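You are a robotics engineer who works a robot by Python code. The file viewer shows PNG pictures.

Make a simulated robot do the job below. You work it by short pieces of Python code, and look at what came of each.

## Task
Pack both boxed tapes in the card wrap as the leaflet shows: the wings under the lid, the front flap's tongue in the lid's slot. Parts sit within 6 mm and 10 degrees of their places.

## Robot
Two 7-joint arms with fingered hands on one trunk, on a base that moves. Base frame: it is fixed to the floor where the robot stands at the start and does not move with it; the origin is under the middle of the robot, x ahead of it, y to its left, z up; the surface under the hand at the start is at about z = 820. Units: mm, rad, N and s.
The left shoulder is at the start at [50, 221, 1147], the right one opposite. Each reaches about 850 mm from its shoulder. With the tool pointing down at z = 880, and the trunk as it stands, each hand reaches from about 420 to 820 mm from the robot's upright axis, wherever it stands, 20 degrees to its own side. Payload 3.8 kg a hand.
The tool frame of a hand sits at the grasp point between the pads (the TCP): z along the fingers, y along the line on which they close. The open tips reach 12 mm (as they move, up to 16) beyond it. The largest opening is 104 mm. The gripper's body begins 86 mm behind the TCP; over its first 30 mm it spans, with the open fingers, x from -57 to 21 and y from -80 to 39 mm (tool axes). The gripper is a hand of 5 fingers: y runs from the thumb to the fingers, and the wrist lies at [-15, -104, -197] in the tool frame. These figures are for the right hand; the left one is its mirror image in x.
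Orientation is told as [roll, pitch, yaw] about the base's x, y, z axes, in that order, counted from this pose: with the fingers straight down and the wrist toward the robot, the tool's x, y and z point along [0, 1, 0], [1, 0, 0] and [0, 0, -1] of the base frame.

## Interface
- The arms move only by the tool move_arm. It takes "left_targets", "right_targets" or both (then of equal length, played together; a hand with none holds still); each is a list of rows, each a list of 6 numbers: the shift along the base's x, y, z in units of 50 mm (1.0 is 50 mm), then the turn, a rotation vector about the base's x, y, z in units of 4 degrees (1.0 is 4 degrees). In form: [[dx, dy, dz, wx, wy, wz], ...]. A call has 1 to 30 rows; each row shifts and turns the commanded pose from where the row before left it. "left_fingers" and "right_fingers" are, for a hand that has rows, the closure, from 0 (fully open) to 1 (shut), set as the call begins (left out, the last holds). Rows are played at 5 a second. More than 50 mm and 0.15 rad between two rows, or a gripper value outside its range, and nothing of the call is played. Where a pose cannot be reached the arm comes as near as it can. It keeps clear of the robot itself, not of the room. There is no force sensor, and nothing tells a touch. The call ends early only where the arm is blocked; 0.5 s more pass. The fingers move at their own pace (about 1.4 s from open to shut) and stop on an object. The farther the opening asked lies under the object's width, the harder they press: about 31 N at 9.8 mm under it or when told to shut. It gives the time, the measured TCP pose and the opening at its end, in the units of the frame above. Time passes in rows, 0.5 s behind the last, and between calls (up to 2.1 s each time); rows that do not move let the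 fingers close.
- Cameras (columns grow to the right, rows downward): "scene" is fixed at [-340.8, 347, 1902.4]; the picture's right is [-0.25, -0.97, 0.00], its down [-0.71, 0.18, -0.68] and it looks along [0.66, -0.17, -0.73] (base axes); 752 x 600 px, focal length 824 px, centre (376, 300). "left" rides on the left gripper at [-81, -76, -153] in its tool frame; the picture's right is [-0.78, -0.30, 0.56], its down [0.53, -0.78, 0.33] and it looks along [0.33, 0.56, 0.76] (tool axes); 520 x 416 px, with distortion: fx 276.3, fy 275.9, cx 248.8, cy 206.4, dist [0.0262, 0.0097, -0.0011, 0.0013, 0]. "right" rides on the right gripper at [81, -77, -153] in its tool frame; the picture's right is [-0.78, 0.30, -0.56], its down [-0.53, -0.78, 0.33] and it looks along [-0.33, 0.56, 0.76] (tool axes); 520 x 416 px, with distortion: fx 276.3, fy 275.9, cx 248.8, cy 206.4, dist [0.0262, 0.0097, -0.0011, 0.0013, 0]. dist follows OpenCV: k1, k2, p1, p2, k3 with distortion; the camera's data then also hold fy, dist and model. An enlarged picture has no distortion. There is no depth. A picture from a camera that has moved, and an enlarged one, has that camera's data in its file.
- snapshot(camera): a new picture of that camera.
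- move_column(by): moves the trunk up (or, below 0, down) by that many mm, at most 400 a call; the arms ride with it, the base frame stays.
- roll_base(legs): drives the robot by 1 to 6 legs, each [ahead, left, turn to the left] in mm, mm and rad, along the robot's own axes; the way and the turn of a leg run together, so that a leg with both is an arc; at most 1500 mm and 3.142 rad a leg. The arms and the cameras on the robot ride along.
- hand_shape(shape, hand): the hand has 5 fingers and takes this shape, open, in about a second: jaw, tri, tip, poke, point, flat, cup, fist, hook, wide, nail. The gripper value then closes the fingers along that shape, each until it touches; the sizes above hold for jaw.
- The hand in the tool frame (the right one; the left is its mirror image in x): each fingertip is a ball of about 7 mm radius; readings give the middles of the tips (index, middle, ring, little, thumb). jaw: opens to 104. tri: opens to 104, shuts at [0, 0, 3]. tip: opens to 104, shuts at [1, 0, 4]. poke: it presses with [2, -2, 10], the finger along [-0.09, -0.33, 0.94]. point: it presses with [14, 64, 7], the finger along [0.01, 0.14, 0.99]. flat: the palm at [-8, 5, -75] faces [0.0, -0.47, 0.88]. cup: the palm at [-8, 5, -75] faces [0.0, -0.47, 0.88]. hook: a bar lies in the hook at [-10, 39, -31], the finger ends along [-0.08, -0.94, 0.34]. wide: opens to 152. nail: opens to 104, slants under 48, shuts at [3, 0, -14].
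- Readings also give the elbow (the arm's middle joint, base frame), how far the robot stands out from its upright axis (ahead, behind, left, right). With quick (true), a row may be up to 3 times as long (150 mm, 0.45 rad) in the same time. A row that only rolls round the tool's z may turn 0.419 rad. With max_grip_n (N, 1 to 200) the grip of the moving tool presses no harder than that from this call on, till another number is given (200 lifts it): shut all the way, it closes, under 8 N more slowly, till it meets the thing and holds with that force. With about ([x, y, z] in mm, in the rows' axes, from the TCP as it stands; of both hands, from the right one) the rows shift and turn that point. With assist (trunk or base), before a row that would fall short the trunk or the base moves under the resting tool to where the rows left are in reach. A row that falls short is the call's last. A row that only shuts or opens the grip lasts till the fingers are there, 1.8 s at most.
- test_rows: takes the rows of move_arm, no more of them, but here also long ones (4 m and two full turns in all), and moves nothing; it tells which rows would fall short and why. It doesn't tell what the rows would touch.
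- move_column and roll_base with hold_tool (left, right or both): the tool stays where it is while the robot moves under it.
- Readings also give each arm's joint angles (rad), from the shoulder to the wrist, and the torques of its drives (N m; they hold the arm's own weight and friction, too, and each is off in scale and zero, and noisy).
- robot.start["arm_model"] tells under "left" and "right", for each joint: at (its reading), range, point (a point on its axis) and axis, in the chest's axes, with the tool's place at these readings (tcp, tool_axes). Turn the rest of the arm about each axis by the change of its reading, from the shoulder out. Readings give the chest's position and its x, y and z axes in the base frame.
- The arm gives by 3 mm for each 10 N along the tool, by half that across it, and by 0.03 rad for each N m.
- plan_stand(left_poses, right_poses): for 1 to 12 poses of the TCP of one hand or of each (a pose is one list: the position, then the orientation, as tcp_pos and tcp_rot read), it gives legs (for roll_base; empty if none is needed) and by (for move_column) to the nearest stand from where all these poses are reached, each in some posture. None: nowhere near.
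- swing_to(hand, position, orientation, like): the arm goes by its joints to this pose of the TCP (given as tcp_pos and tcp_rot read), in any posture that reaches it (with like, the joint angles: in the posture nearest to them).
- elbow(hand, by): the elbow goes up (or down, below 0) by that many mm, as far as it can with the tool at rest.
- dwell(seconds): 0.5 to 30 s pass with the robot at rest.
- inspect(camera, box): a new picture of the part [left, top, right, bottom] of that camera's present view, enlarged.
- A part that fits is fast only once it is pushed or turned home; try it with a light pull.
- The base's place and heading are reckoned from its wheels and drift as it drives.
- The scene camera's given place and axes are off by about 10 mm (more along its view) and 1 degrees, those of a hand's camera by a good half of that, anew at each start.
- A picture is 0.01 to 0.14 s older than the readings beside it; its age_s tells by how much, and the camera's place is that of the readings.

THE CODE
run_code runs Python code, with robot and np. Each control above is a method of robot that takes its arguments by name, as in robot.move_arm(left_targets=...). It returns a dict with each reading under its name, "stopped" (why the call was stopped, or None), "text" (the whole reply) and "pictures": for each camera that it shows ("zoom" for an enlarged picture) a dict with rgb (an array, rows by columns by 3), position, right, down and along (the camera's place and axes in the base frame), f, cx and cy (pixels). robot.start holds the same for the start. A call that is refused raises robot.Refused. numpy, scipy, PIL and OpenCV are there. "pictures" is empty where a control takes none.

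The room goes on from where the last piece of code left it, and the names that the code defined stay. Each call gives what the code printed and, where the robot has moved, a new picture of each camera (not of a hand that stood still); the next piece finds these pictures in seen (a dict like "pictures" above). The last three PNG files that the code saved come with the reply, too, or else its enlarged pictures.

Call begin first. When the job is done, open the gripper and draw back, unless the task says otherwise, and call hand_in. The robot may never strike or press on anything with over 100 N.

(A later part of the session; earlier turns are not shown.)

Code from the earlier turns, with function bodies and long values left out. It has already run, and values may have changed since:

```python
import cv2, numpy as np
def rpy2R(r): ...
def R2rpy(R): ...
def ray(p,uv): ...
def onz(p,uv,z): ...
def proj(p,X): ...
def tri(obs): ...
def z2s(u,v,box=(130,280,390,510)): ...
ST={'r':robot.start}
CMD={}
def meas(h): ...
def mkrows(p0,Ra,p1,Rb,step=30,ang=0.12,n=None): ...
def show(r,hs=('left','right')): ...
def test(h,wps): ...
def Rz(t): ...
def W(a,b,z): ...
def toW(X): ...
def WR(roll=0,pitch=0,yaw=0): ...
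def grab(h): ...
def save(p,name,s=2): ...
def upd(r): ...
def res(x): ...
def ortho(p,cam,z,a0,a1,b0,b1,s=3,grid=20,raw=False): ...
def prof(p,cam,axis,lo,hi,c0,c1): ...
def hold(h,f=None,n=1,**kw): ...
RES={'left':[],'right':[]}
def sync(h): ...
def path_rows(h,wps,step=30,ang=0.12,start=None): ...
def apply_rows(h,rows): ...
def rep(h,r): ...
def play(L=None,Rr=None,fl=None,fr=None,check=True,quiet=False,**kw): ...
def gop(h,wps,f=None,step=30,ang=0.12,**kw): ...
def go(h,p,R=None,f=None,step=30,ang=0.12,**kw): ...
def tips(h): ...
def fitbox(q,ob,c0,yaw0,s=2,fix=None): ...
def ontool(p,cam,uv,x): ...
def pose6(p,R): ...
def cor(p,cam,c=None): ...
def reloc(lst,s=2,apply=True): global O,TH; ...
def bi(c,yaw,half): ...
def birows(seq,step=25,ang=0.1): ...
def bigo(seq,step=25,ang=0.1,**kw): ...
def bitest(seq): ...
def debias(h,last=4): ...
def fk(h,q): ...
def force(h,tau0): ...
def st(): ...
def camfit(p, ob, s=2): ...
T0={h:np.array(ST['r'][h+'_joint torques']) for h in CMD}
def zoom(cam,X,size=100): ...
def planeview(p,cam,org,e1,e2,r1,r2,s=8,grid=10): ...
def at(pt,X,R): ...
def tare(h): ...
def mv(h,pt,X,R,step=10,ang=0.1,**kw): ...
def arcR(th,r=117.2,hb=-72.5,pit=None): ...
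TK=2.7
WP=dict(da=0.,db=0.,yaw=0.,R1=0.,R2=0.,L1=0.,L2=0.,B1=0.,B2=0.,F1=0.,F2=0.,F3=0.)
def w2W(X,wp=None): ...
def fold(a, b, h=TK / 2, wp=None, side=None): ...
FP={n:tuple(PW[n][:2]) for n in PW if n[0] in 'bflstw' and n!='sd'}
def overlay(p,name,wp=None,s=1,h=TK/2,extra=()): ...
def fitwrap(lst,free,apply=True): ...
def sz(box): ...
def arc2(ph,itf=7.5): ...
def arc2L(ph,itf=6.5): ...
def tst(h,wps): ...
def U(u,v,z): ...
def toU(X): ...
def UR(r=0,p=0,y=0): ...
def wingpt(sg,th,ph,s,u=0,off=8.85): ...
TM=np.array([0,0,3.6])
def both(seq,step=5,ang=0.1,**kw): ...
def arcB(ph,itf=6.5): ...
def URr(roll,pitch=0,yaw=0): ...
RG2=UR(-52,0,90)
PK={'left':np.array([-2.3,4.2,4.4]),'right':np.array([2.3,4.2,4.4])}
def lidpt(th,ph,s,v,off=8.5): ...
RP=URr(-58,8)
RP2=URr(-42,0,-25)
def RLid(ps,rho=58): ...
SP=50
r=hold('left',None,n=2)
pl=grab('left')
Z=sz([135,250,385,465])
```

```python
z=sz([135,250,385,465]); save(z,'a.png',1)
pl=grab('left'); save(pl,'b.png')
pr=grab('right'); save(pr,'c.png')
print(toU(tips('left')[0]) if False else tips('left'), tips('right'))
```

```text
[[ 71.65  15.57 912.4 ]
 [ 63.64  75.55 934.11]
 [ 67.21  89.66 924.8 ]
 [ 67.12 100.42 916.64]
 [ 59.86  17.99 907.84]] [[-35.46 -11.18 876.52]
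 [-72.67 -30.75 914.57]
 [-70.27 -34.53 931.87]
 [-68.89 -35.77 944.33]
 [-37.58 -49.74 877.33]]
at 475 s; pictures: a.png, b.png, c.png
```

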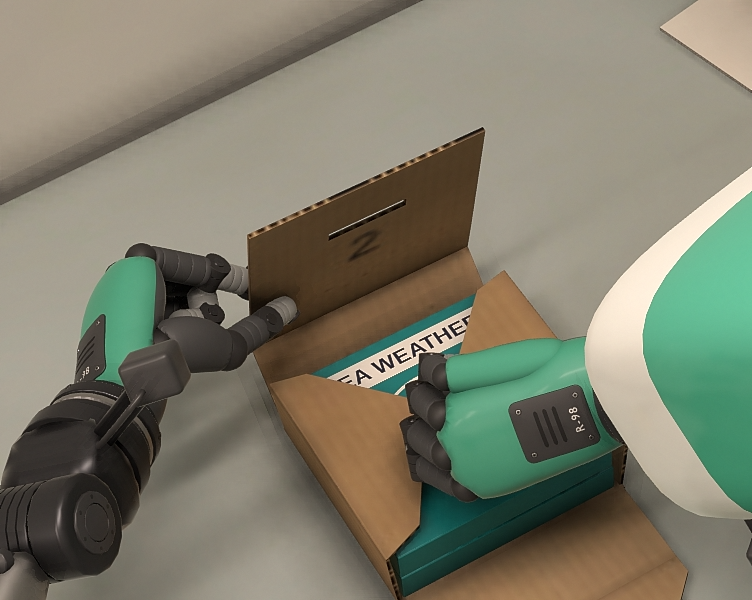

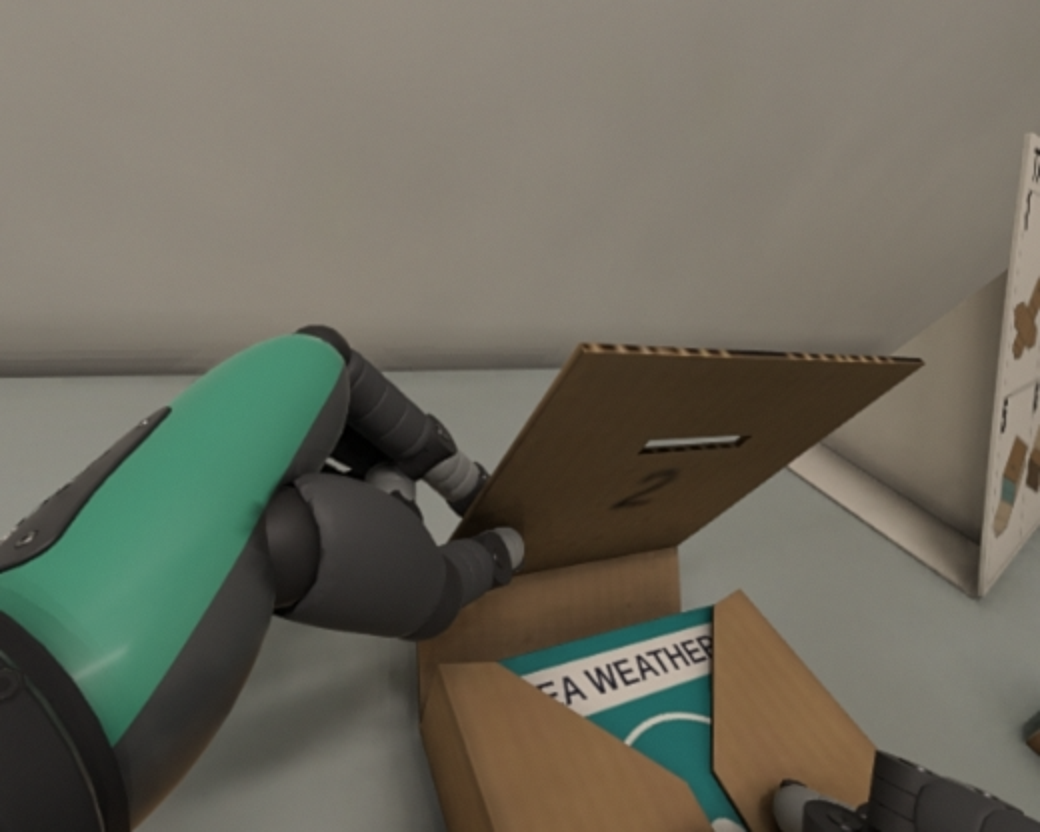

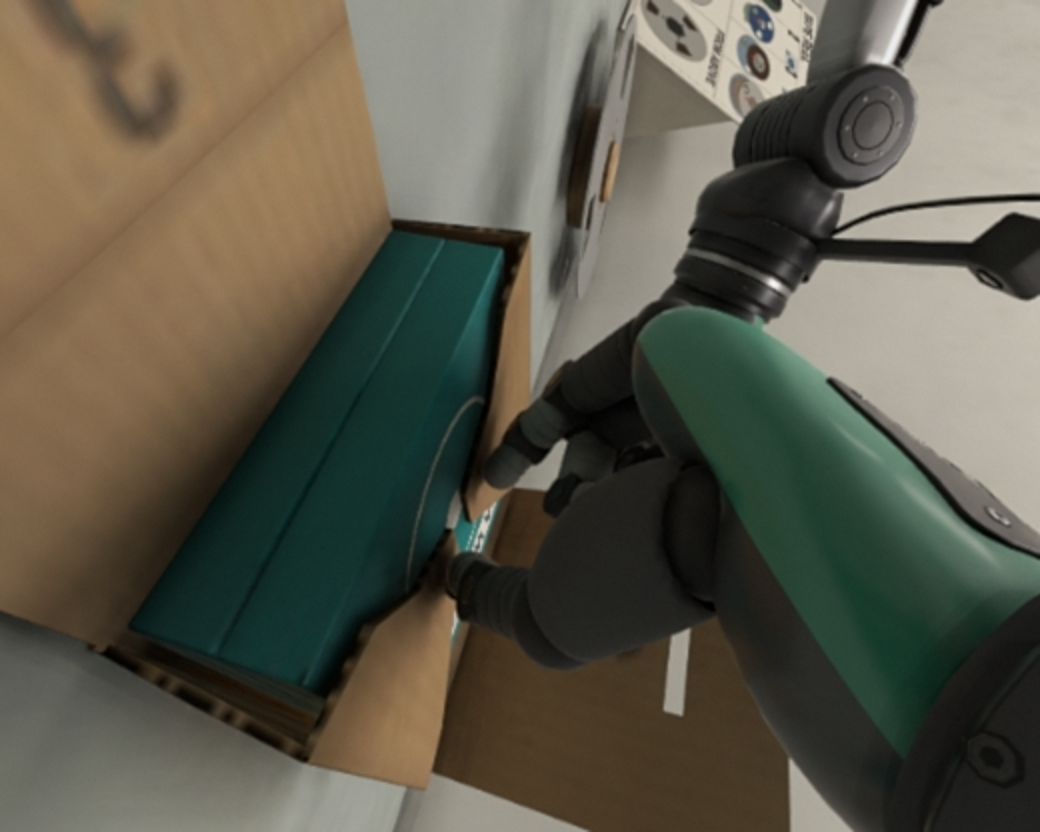

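```python
SP=50
for th,ph in [(59,50),(66,47),(73,44),(80,41)]:
    mv('left',TM,lidpt(th,ph,SP,54,off=0),RLid(th+ph),step=4,ang=0.06)
WP['B1']=80; WP['B2']=41
z=sz([135,250,385,465]); overlay(z,'a.png')
pl=grab('left'); overlay(pl,'b.png',s=2)
print(tips('left'), toW(fk('left',ST['r']['left_joint angles'])[0]) if False else '')
```

```text
left [ 59.65  16.58 912.48] e [ 1.    1.68 -1.59] F [-5.29  4.99  4.8 ] ix [-2.1, 3.1, 3.9] th [-0.1, -9.6, 3.3] w 0.0
left [ 50.85  17.23 914.13] e [1.47 1.56 0.61] F [-8.27  4.57  5.42] ix [-2.1, 3.1, 3.9] th [-0.1, -9.6, 3.3] w 0.0
left [ 41.84  17.88 914.85] e [ 2.96  2.07 -0.55] F [-14.18   8.55   6.52] ix [-2.1, 3.1, 3.9] th [-0.1, -9.6, 3.3] w 0.0
left [ 32.7   18.55 914.63] e [3.25 1.27 0.34] F [-19.97  10.22   7.02] ix [-2.1, 3.1, 3.9] th [-0.1, -9.6, 3.3] w 0.0
[[ 37.67  18.32 917.94]
 [ 24.5   78.77 935.38]
 [ 30.61  92.67 927.12]
 [ 32.86 103.24 919.03]
 [ 27.61  20.66 910.26]]
at 480 s; pictures: scene, left, a.png, b.png
```

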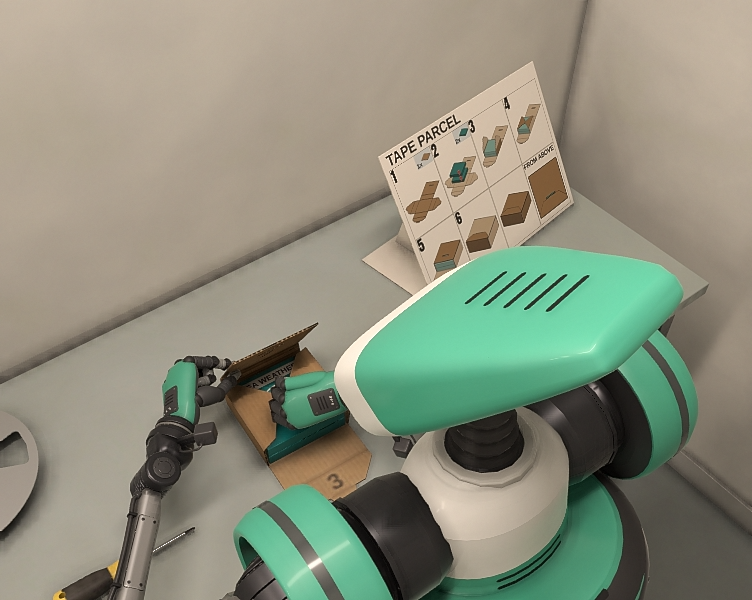

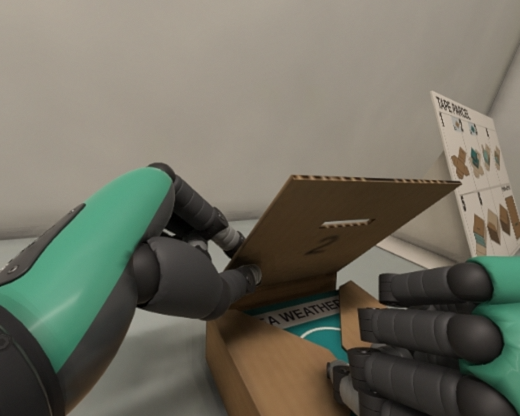

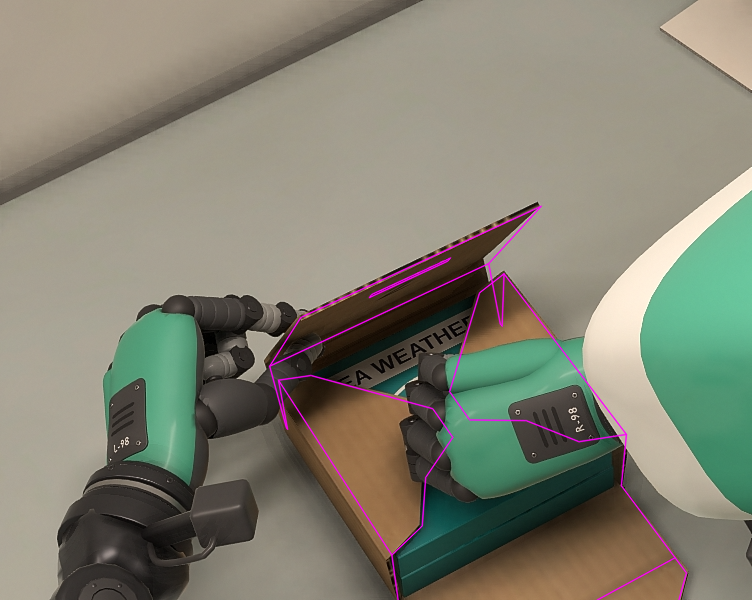

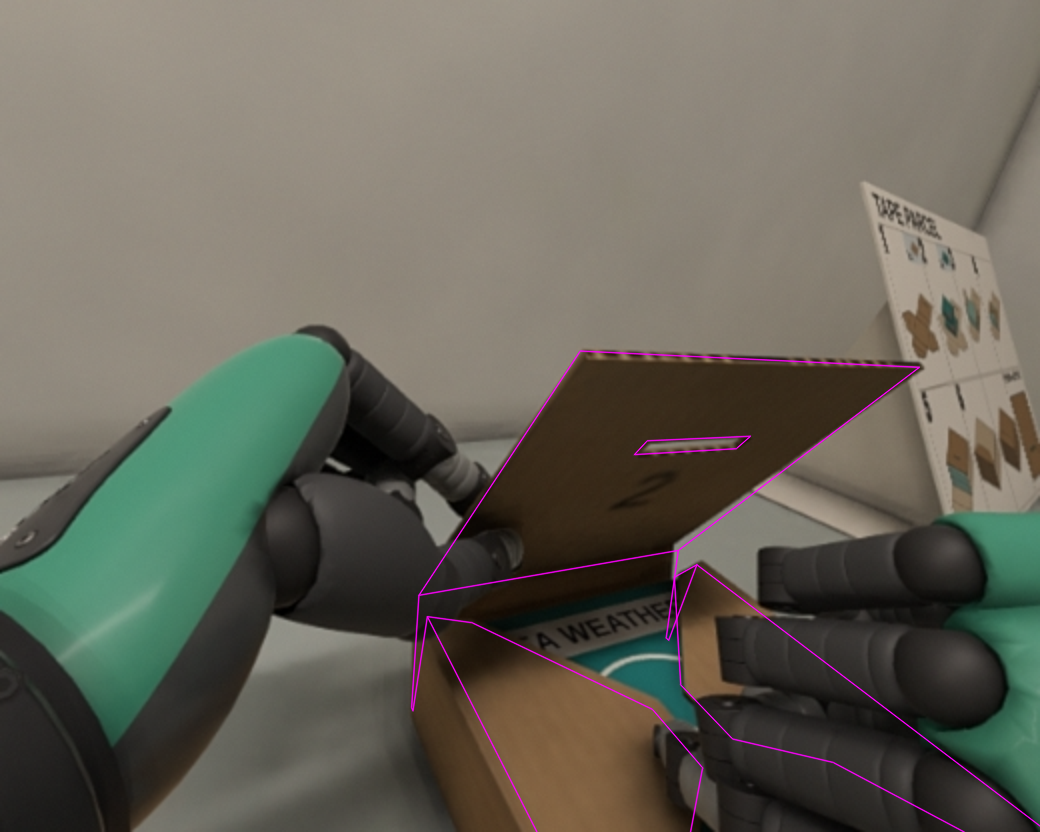

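```python
p,R=meas('left')
print('wrist',toW(p+R@np.array([15,-104,-197])),'elbow',toW(np.array(ST['r']['left_elbow'])))
for X in [(58,-68,-129),(-24,-68,-129),(58,65,-129),(-24,65,-129),(-81,-76,-153)]:
    print(X,toU(toW(p+R@np.array(X))))
print(RES['left'][-6:])
print('right',force('right',T0['right']), toW(meas('right')[0])-toW(CMD['right'][0]))
print(ST['r']['text'])
z=zoom('scene',U(50,80,880),110); save(z,'a.png',1)
```

```text
wrist [-87.51 207.68 942.36] elbow [-360.55  391.42  952.3 ]
(58, -68, -129) [-11.8  198.88 898.44]
(-24, -68, -129) [-47.48 155.45 958.15]
(58, 65, -129) [102.48 198.52 966.48]
(-24, 65, -129) [  66.8   155.09 1026.18]
(-81, -76, -153) [ -85.61  145.63 1006.51]
[array([ 0.1 , -0.12, -0.09,  0.27,  0.08, -0.01]), array([ 0.69, -0.52, -0.99,  0.28,  0.14, -0.12]), array([ 0.42,  0.46,  0.34,  0.02, -0.04,  0.06]), array([-1.06,  0.02, -1.17, -0.  , -0.09,  0.06]), array([ 0.64, -0.48,  0.83, -0.02,  0.13, -0.12]), array([ 0.25, -0.71,  1.17, -0.07,  0.41, -0.1 ])]
right [-5.25 -2.46  1.38] [1.73 0.21 5.58]
time_s: 479.7
left_tcp_pos: [480.7, 369.9, 916.6]
left_tcp_rot: [-1.011, -0.537, 0.324]
left_gripper_width: 0.0
left_shape: tip
left_fingertips: [[-2.1, 3.1, 3.9], [9.0, -3.2, -59.1], [24.8, -3.1, -66.1], [37.0, -6.0, -71.1], [-0.1, -9.6, 3.3]]
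left_joint angles: [0.318, 0.852, -0.545, 1.962, 1.855, -0.178, -0.23]
left_joint torques: [11.4, 2.31, 9.11, 8.35, 0.95, 1.29, 0.09]
left_elbow: [-27.3, 555.2, 952.3]
right_tcp_pos: [432.7, 291.9, 876.8]
right_tcp_rot: [-0.919, -0.009, 1.898]
right_gripper_width: 26.6
right_shape: tip
right_fingertips: [[-0.8, 18.4, 3.0], [-9.6, -3.4, -48.6], [-25.0, -6.8, -57.0], [-35.8, -7.8, -63.4], [-2.2, -20.2, 2.8]]
right_joint angles: [0.902, 0.773, -1.319, 2.306, 0.119, -0.918, -0.175]
right_joint torques: [6.28, 2.71, 0.88, 1.43, 0.78, -0.58, 0.17]
right_elbow: [377.1, -178.4, 989.1]
left joints allow a turn about the tool's z of: [2.967, 0.0]
trunk travel left (down, up): [-227.0, 230.0]
robot x, y, heading: [27.1, 115.4, 0.38]
stands out: [544.0, 377.0, 511.0, 461.0]
chest position: [38.8, 120.4, 1153.3]
chest axes: [[0.9195, 0.3676, -0.1391], [-0.3712, 0.9285, -0.0001], [0.1291, 0.0517, 0.9903]]
at 480 s; pictures: a.png
```

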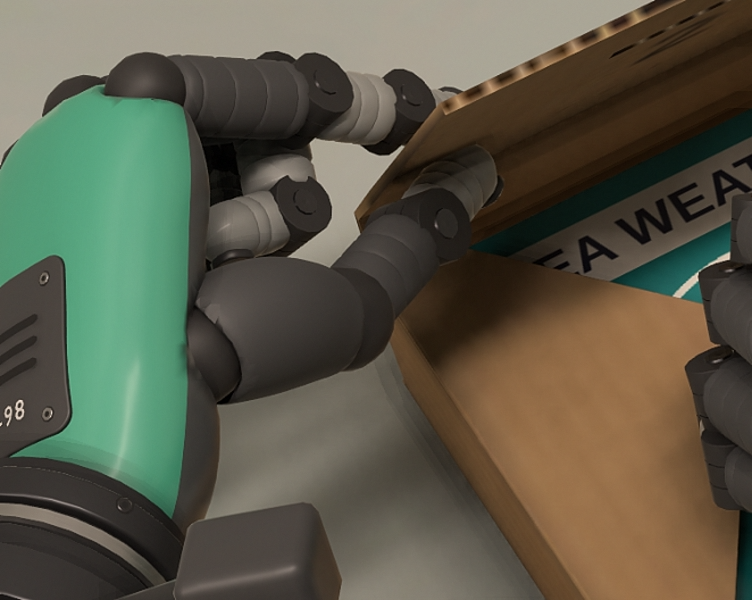

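```python
tare('left'); tare('right')
for th,ph in [(85,41),(89,41),(93,40)]:
    mv('left',TM,lidpt(th,ph,SP,54,off=0),RLid(th+ph),step=3,ang=0.05)
    print('  right F',force('right',T0['right']))
WP['B1']=91; WP['B2']=42
p,R=meas('left'); print('wrist',toW(p+R@np.array([15,-104,-197])),'elbow',toW(np.array(ST['r']['left_elbow'])))
z=sz([135,250,385,465]); overlay(z,'a.png')
pl=grab('left'); overlay(pl,'b.png',s=2)
pr=grab('right'); overlay(pr,'c.png',s=2)
```

```text
left [ 24.64  19.14 912.81] e [ 2.38  1.03 -0.65] F [-2.63 -4.51 -1.88] ix [-2.1, 3.1, 3.9] th [-0.1, -9.6, 3.3] w 0.0
  right F [-0.34 -0.07  0.81]
left [ 18.33  19.6  910.84] e [ 2.8   1.8  -1.21] F [-3.4  -5.42 -2.35] ix [-2.1, 3.1, 3.9] th [-0.1, -9.6, 3.3] w 0.0
  right F [2.11 0.54 0.83]
left [ 12.79  20.   909.05] e [4.81 2.37 0.16] F [-6.55 -6.43 -1.49] ix [-2.1, 3.1, 3.9] th [-0.1, -9.6, 3.3] w 0.0
  right F [-0.29 -1.53  3.01]
wrist [-110.08  209.38  907.35] elbow [-417.09  322.39  888.5 ]
at 482 s; pictures: scene, left, a.png, b.png, c.png
```

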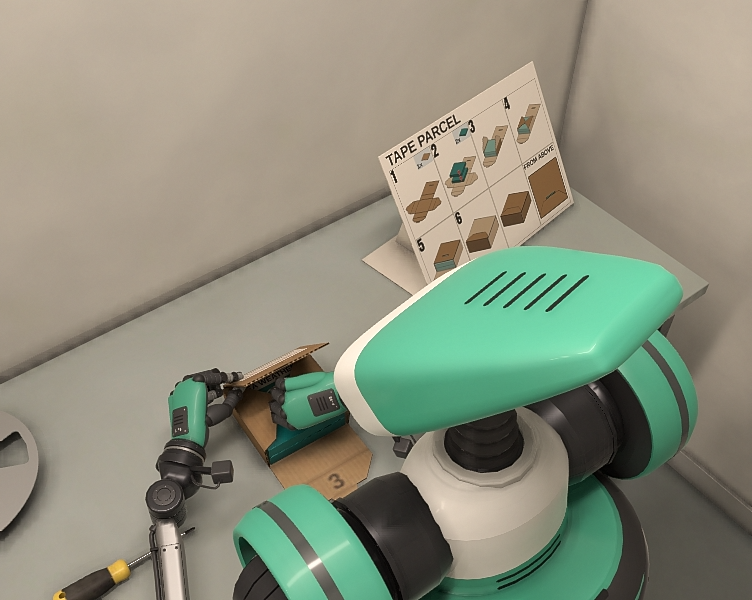

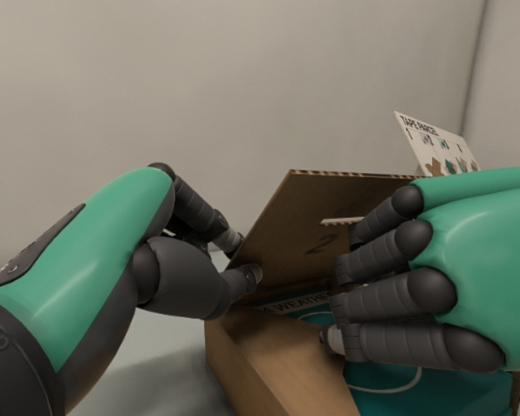

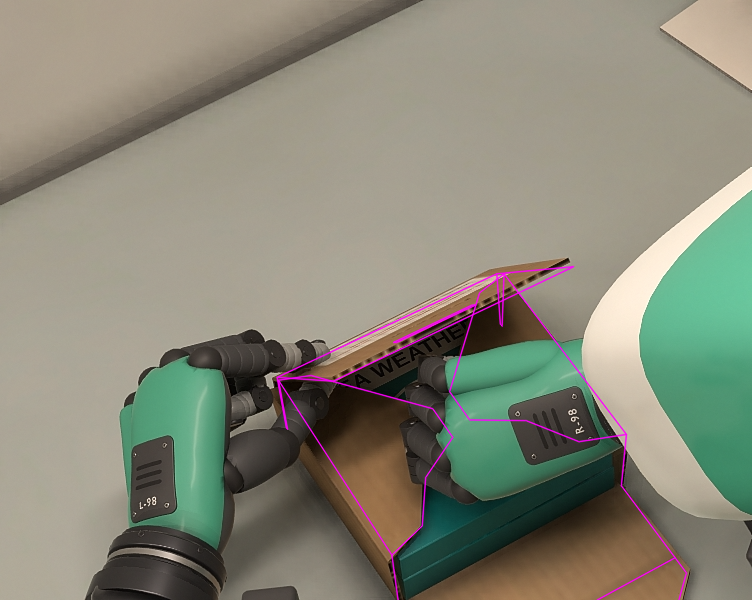

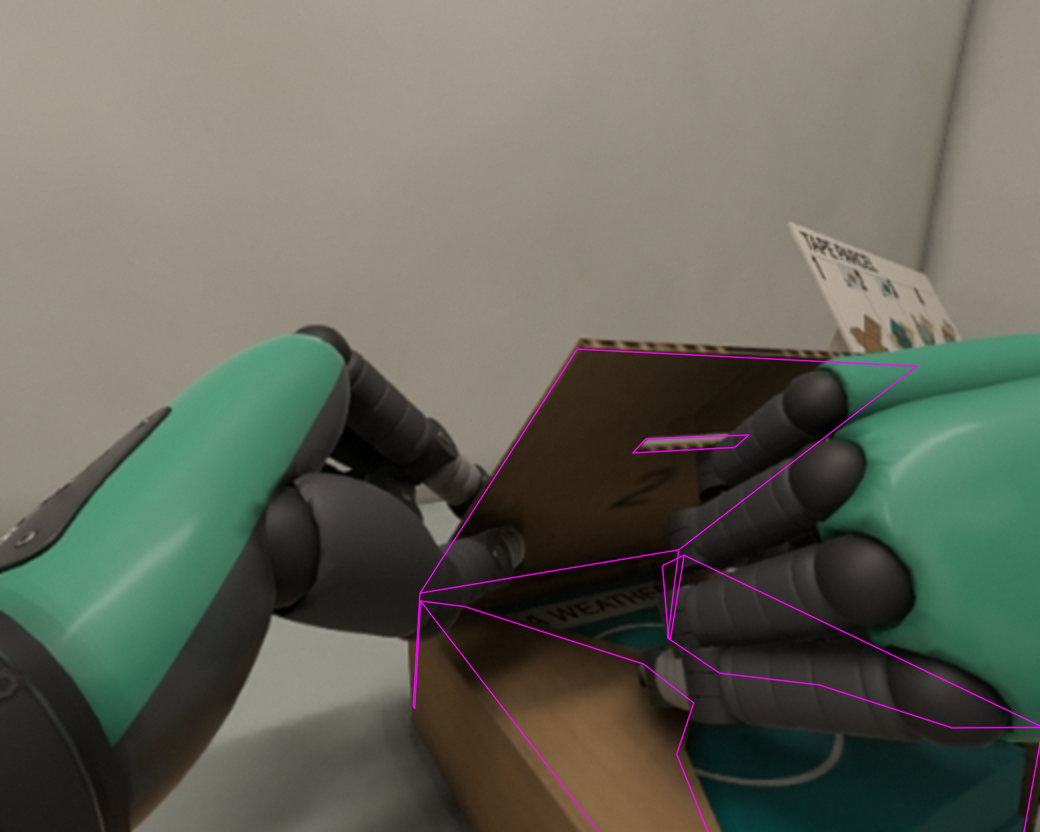

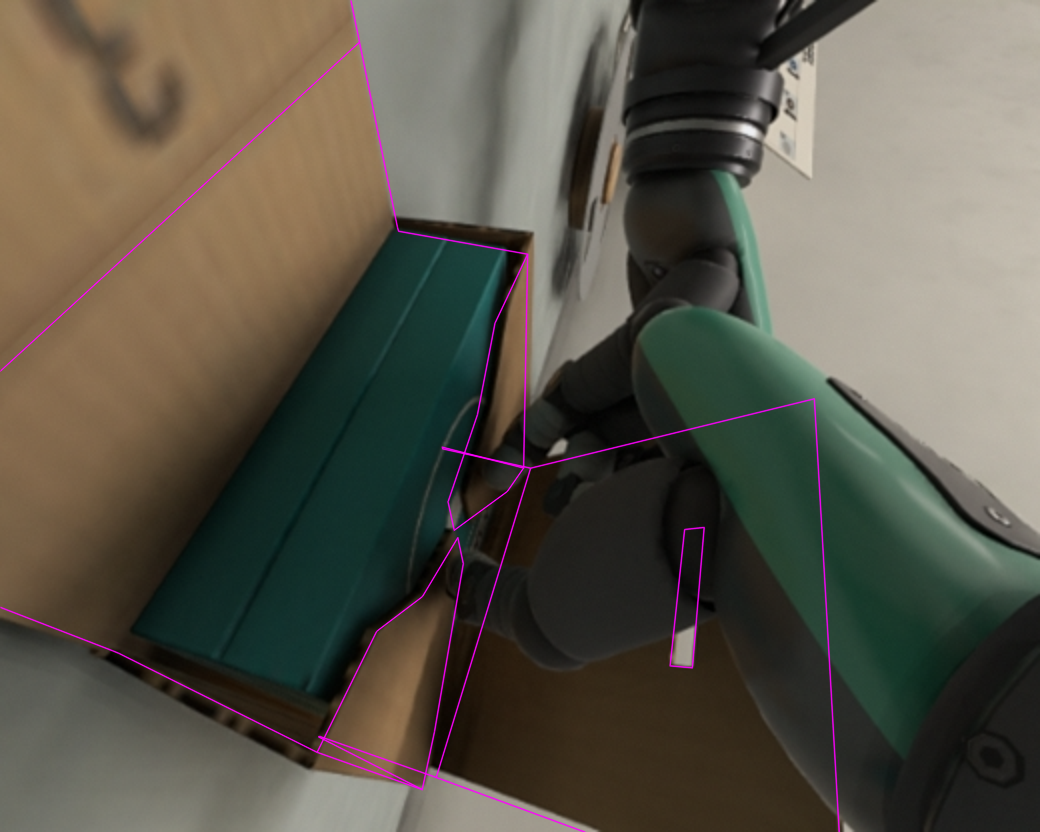

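```python
for k,vv in FP.items(): print(k,vv,np.round(toU(fold(*vv)),1))
print([toU(t).round(1) for t in tips('right')])
print(RG2, toU(toW(CMD['right'][0]+CMD['right'][1]@TM)))
```

```text
bFL (72.2, 68.6) [ 69.   71.5 822.5]
bFR (72.3, -74.8) [ 69.1 -71.9 822.5]
bNL (-66, 68.6) [-69.2  71.5 822.5]
bNR (-65.7, -74.8) [-68.9 -71.9 822.5]
f_a (np.float64(-134.2286748758397), np.float64(-74.4749722446368)) [-137.4  -71.6  822.5]
f_b (-164.4, -43.3) [-167.6  -40.4  822.5]
f_c (-164.4, 37.4) [-167.6   40.3  822.5]
f_d (np.float64(-134.61715958522282), np.float64(68.02838997887173)) [-137.8   70.9  822.5]
lidL (265, 68.5) [-26.5  71.4 973.8]
lidR (265, -73.5) [-26.5 -70.6 973.8]
slotFL (228, 21.6) [ -1.2  24.5 946.7]
slotFR (228, -26.2) [ -1.2 -23.3 946.7]
t_a (-164.4, -25) [-167.6  -22.1  822.5]
t_b (-176.8, -19.8) [-180.   -16.9  822.5]
t_c (-176.8, 14) [-180.    16.9  822.5]
t_d (-164.4, 19) [-167.6   21.9  822.5]
wL_a (np.float64(67.93514180334104), np.float64(135.59587502149913)) [ 64.7  53.1 865.1]
wL_b (np.float64(14.579782658773075), np.float64(185.16083377994585)) [ 11.4   3.9 859. ]
wL_c (np.float64(-9.010181173831818), np.float64(185.13808395036335)) [-12.2   3.9 859. ]
wL_d (np.float64(-27.073705789587116), np.float64(158.0372722423056)) [-30.3  30.8 862.3]
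wL_e (np.float64(-55.62369398205398), np.float64(140.7945668167153)) [-58.8  47.9 864.5]
wL_f (-65.8, 116.2) [-69.   70.8 868.9]
wR_a (np.float64(68.58677263435128), np.float64(-141.95221549949505)) [ 65.4 -57.  867. ]
wR_b (np.float64(14.730282099191703), np.float64(-191.9073208327806)) [ 11.5  -7.1 866.6]
wR_c (np.float64(-8.712022720348076), np.float64(-191.41474617191446)) [-11.9  -7.5 866.6]
wR_d (np.float64(-26.187377003025187), np.float64(-165.3257975064937)) [-29.4 -33.6 866.8]
wR_e (np.float64(-54.607217119060756), np.float64(-147.79112115480552)) [-57.8 -51.2 867. ]
wR_f (-65.6, -122) [-68.8 -75.6 868.7]
wR_cF (72.3, -122) [ 69.1 -75.6 868.7]
wL_cF (72.2, 116.2) [ 69.   70.8 868.9]
l_cL (125.3, 68.5) [ 68.5  71.4 872.5]
l_cR (125.3, -73.5) [ 68.5 -70.6 872.5]
f_cL (-122.7, 68.3) [-125.9   71.2  822.5]
f_cR (-122.7, -74.3) [-125.9  -71.4  822.5]
slotNL (220.5, 21.6) [  3.9  24.5 941.2]
slotNR (220.5, -26.2) [  3.9 -23.3 941.2]
[array([-12.1,  19.9, 874.7]), array([-47.7,  -2.3, 912.9]), array([-45. ,  -5.8, 930.2]), array([-43.5,  -7. , 942.6]), array([-11.5, -18.7, 875.5])]
[[-0.58 -0.32  0.75]
 [-0.2   0.95  0.25]
 [-0.79  0.   -0.62]] [-13.29  -0.23 869.  ]
at 482 s; pictures: none, as the robot has not moved
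```

```python
mv('right',TM,U(-14,-1,872),RG2,step=3)
for f in (0.6,0.45,0.3):
    hold('right',f,2)
    print(f,[toU(t).round(1) for t in tips('right')[[0,4]]],force('right',T0['right']))
mv('right',TM,U(-28,-1,872),UR(-58,0,90),step=4,ang=0.04)
print([toU(t).round(1) for t in tips('right')])
z=sz([135,250,385,465]); overlay(z,'a.png')
pl=grab('left'); overlay(pl,'b.png',s=2)
pr=grab('right'); overlay(pr,'c.png',s=2)
```

```text
right [-39.04 -31.36 872.  ] e [1.49 2.43 2.48] F [1.93 0.77 6.55] ix [-0.8, 18.4, 3.0] th [-1.8, -19.4, 2.2] w 26.6
0.6 [array([-11.4,  30.3, 875. ]), array([-12. , -28. , 875.4])] [-0.12  1.04  6.6 ]
0.45 [array([-13.1,  23.6, 874.7]), array([-14.9, -17.2, 875.1])] [-1.41 -0.93  6.35]
0.3 [array([-10.2,  35. , 873.8]), array([-12.4, -30.1, 876. ])] [-0.19  0.81  5.16]
right [-53.   -30.34 872.  ] e [1.72 0.25 1.89] F [-4.82 -0.78  9.73] ix [0.5, 41.7, 4.5] th [-1.2, -41.5, 3.7] w 72.3
[array([-25.8,  41.1, 873.1]), array([-67.3,  -3.6, 909.3]), array([-66. ,  -8.2, 926.4]), array([-64.5,  -8.8, 939.8]), array([-25.5, -42.1, 874.8])]
at 488 s; pictures: scene, right, a.png, b.png, c.png
```

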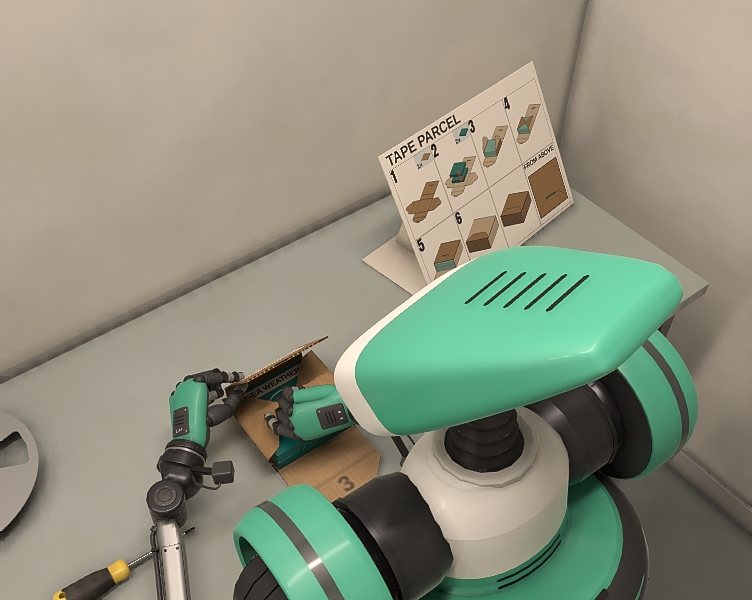

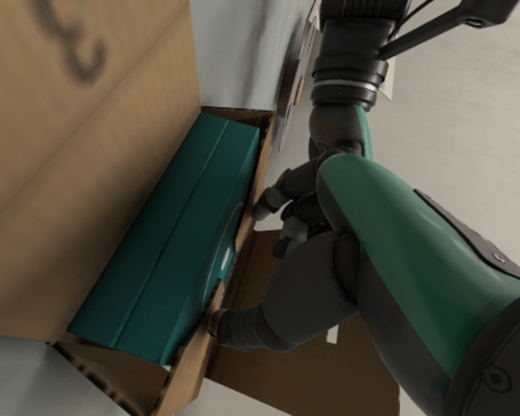

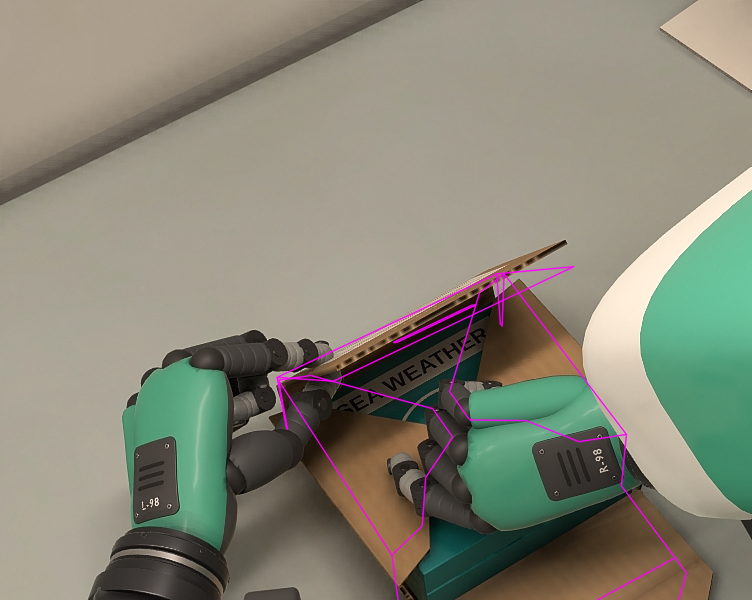

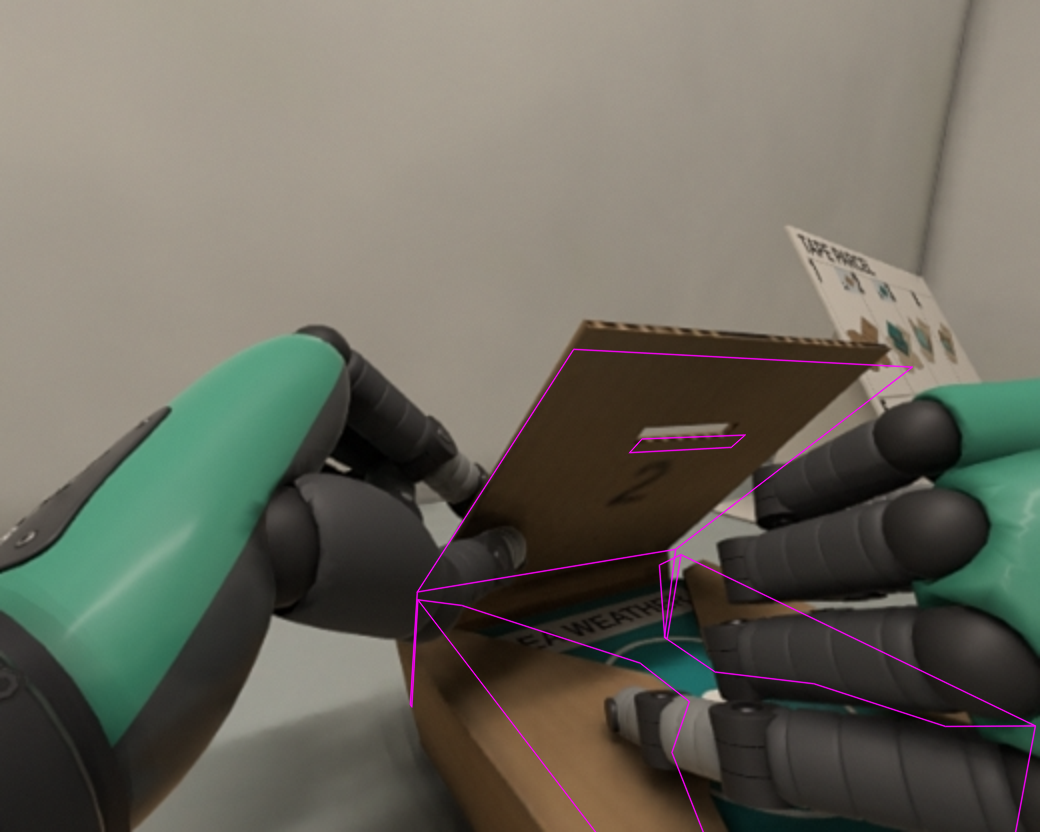

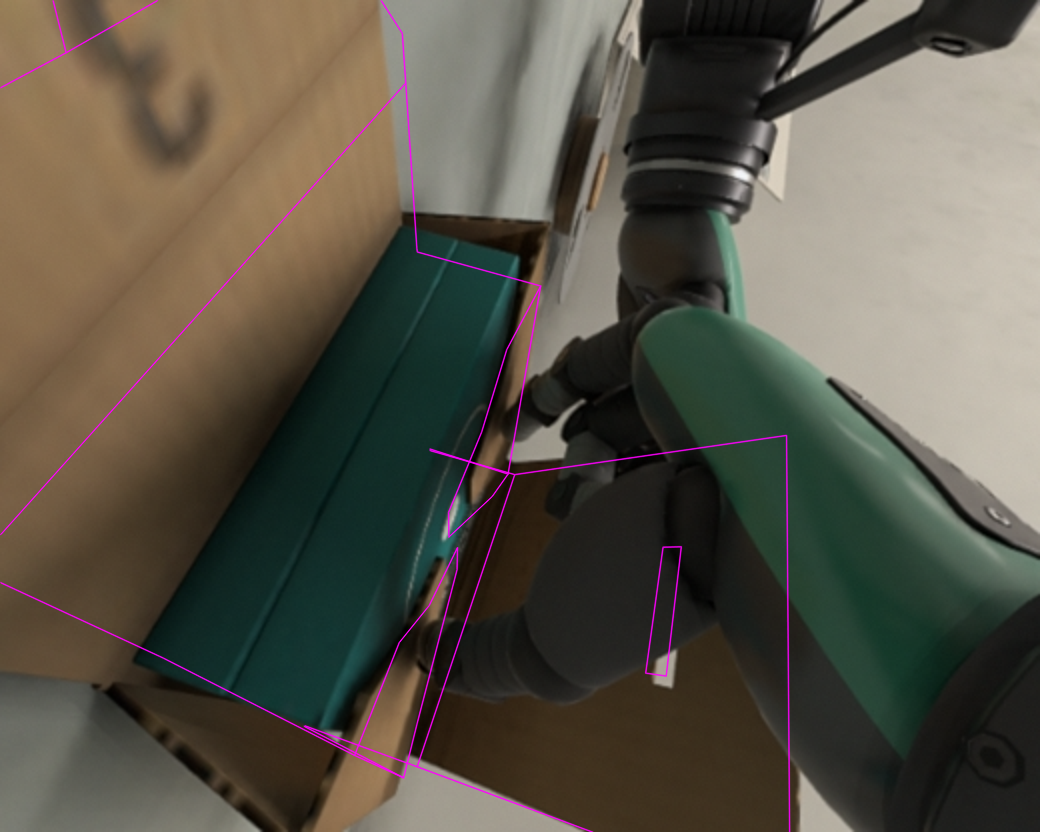

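```python
mv('right',TM,U(-16,-1,872),UR(-58,0,90),step=3,ang=0.04)
hold('right',0.55,4)
print([toU(t).round(1) for t in tips('right')[[0,4]]],force('right',T0['right']))
z=sz([135,250,385,465]); overlay(z,'a.png')
pl=grab('left'); overlay(pl,'b.png',s=2)
pr=grab('right'); overlay(pr,'c.png',s=2)
```

```text
right [-41.04 -31.22 872.  ] e [-0.6   2.36  2.69] F [-0.27 -1.08  8.25] ix [-0.1, 41.1, 3.5] th [-1.2, -41.5, 3.7] w 69.5
[array([-14.7,  28.2, 871.9]), array([-15.8, -26.3, 873.4])] [-2.32 -0.3   8.33]
at 491 s; pictures: scene, right, a.png, b.png, c.png
```

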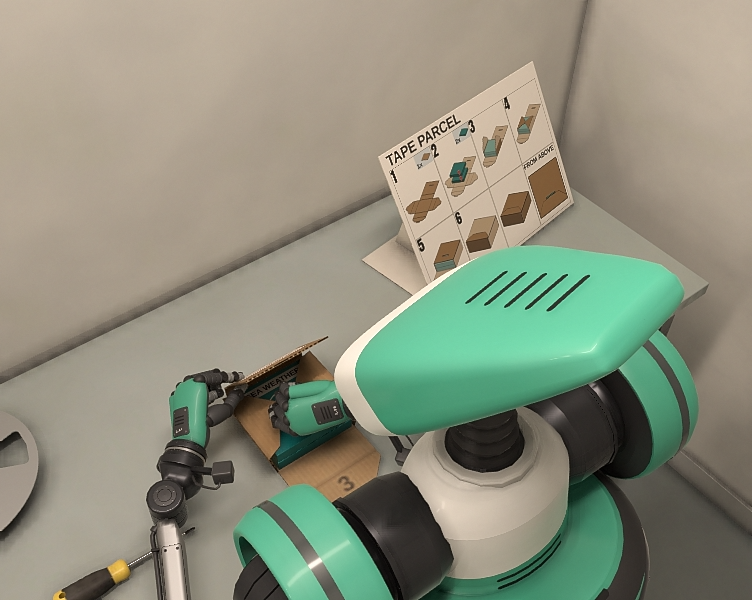

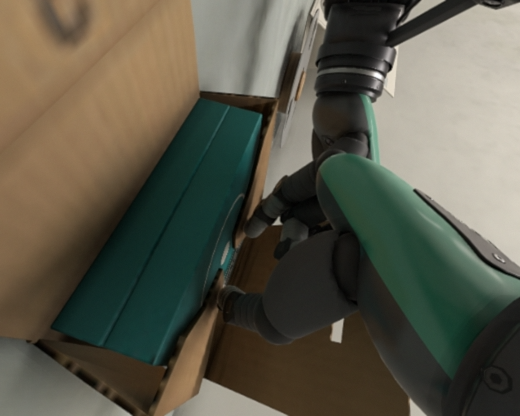

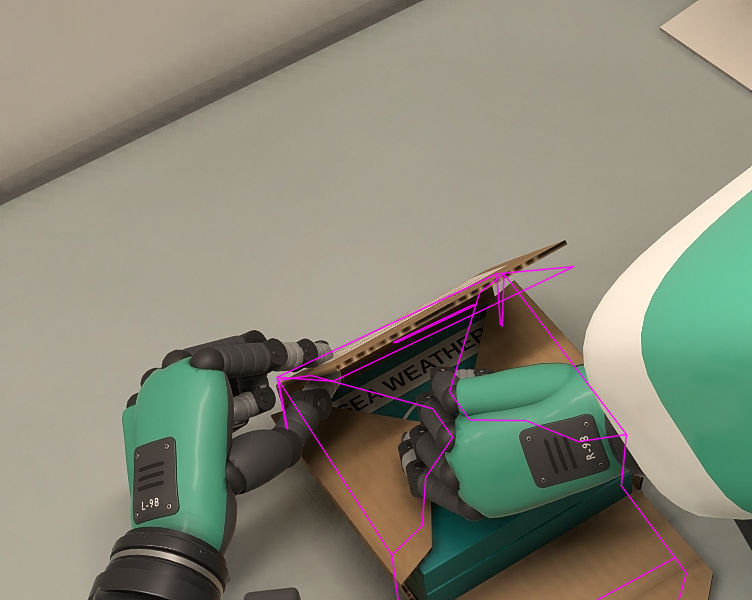

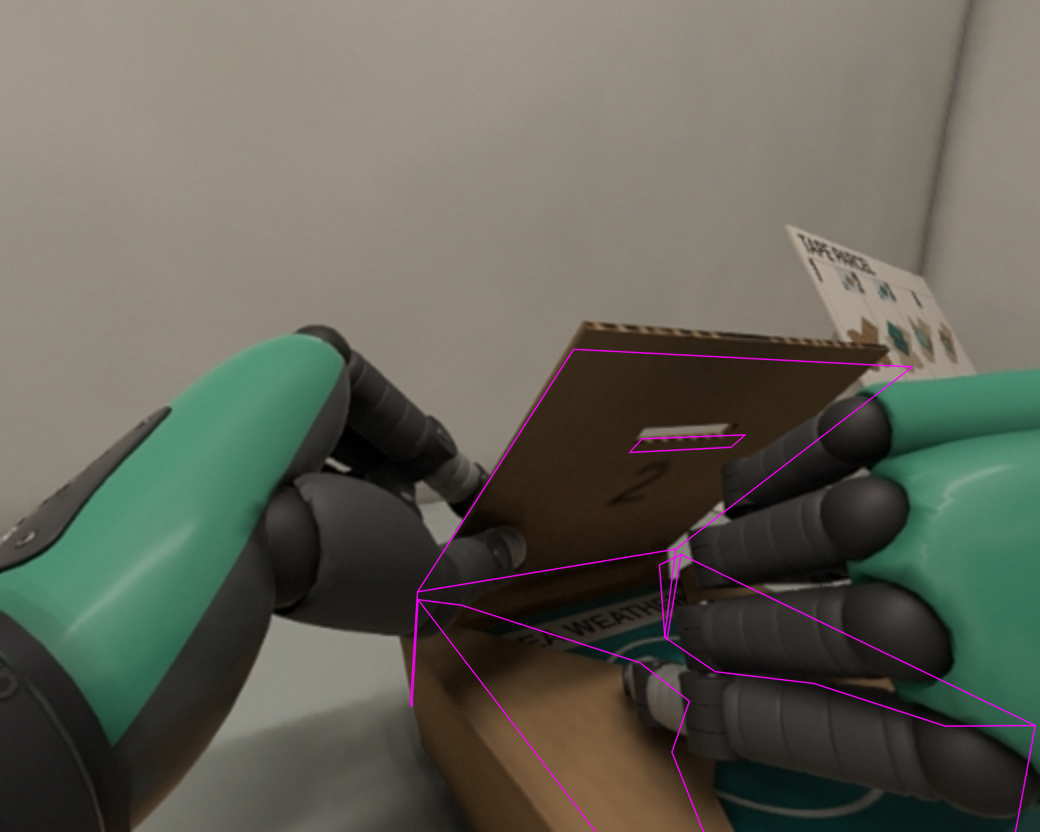

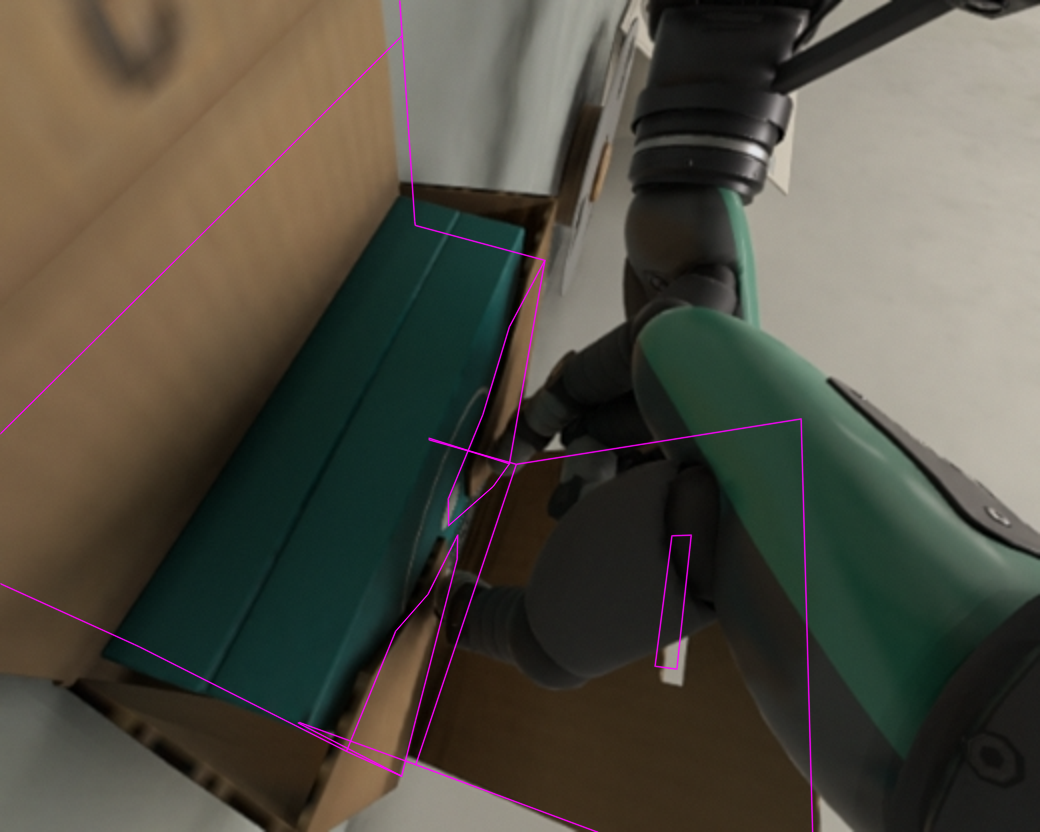

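```python
z1=sz([205,320,405,480]); save(z1,'a.png',1)
z2=sz([250,410,400,530]); save(z2,'b.png',1)
save(pr,'c.png')
```

```text
at 491 s; pictures: a.png, b.png, c.png
```

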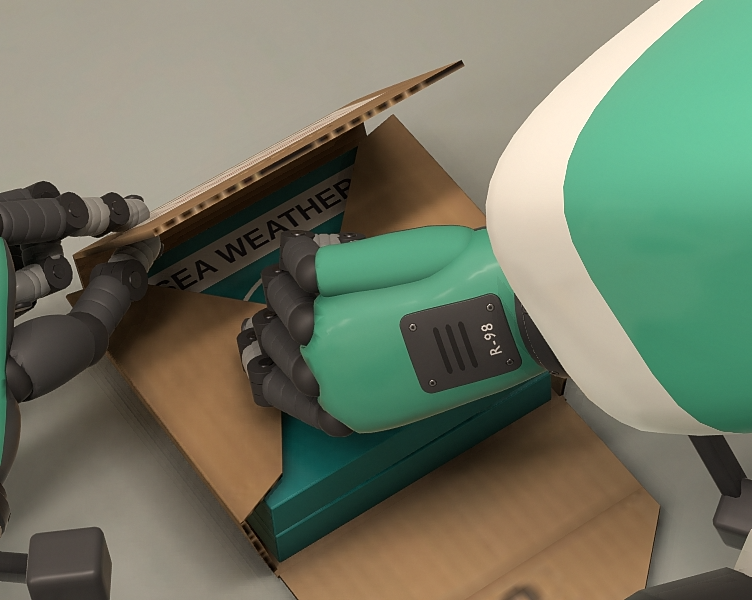

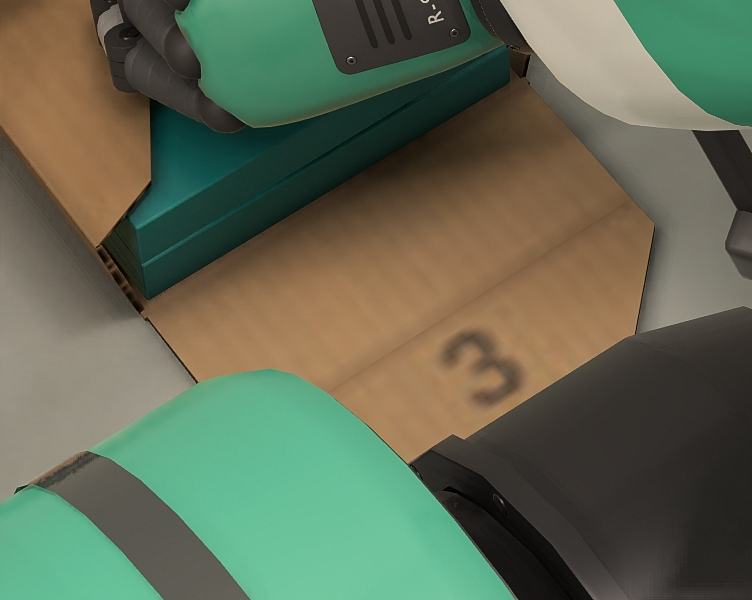

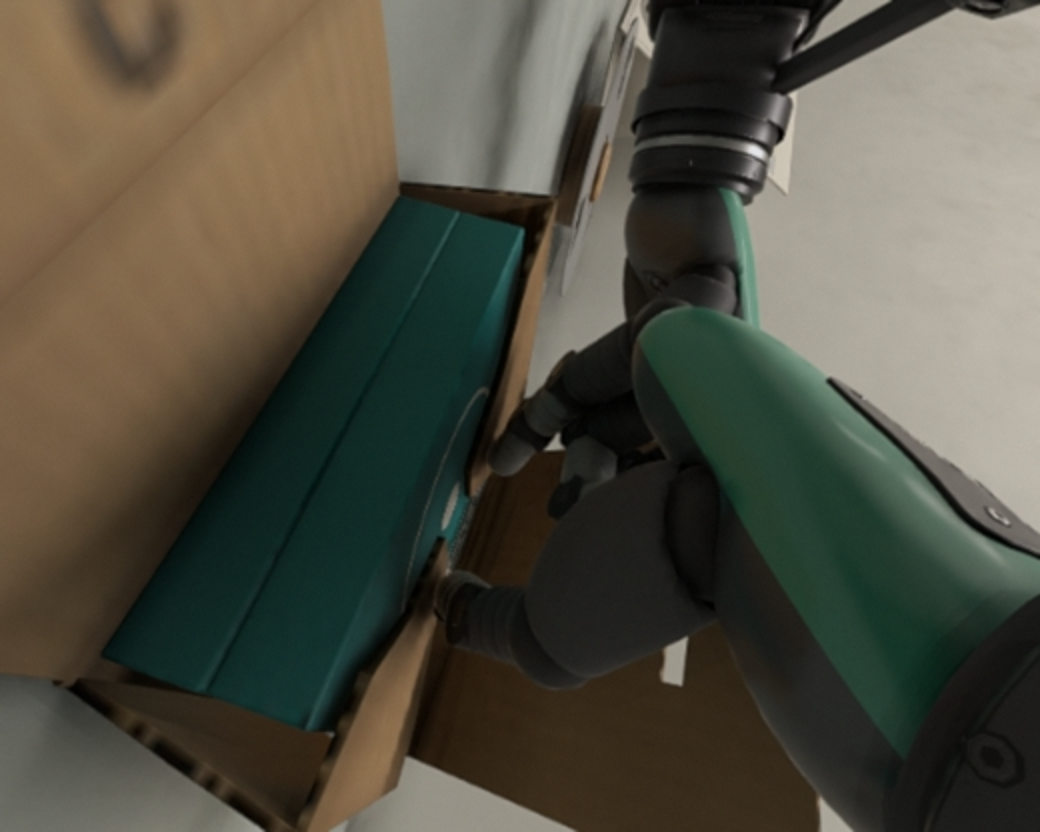

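```python
fitwrap([(z2,1,{'f_a':(655,225),'bNL':(147,317),'bNR':(522,80),'wL_f-':(97,246),'wL_e-':(150,179)}),
 (z1,1,{'wR_cF-':(394,115),'wR_a-':(358,146),'lidR-':(462,61),'wL_cF-':(67,296),'l_cL-':(73,256)}),
 (pr,2,{'bNR':(72,680),'wR_cF-':(396,788),'wL_f-':(556,200),'bNL':(400,184)})],
 ['da','db','yaw','R1','R2','L1','L2','B1','B2'])
overlay(z1,'a.png'); overlay(pr,'c.png',s=2); overlay(pl,'b.png',s=2)
print([toU(t).round(1) for t in tips('right')[[0,4]]],[toU(t).round(1) for t in tips('left')[[0,4]]])
```

```text
{'da': -42.7, 'db': -30.4, 'yaw': -0.2, 'R1': 80.0, 'R2': 108.7, 'L1': 77.7, 'L2': 99.5, 'B1': 76.9, 'B2': 52.1} res mm [ 0.3  0.9 -1.2 -1.1  1.5 -0.5  0.3  1.6  1.  -0.3  0.7  0.4  0.7 -0.2  0.2 -0.1  0.1  0.3 -0.  -0.1  2.4  0.6 -1.1 -1.4 -1.2 -0.4  0.5  0.8]
[array([  1.8,  31.1, 871.9]), array([ -3.2, -23.2, 873.4])] [array([ 56.4,  51.4, 913.9]), array([ 47.2,  53.5, 904.4])]
at 491 s; pictures: a.png, c.png, b.png
```

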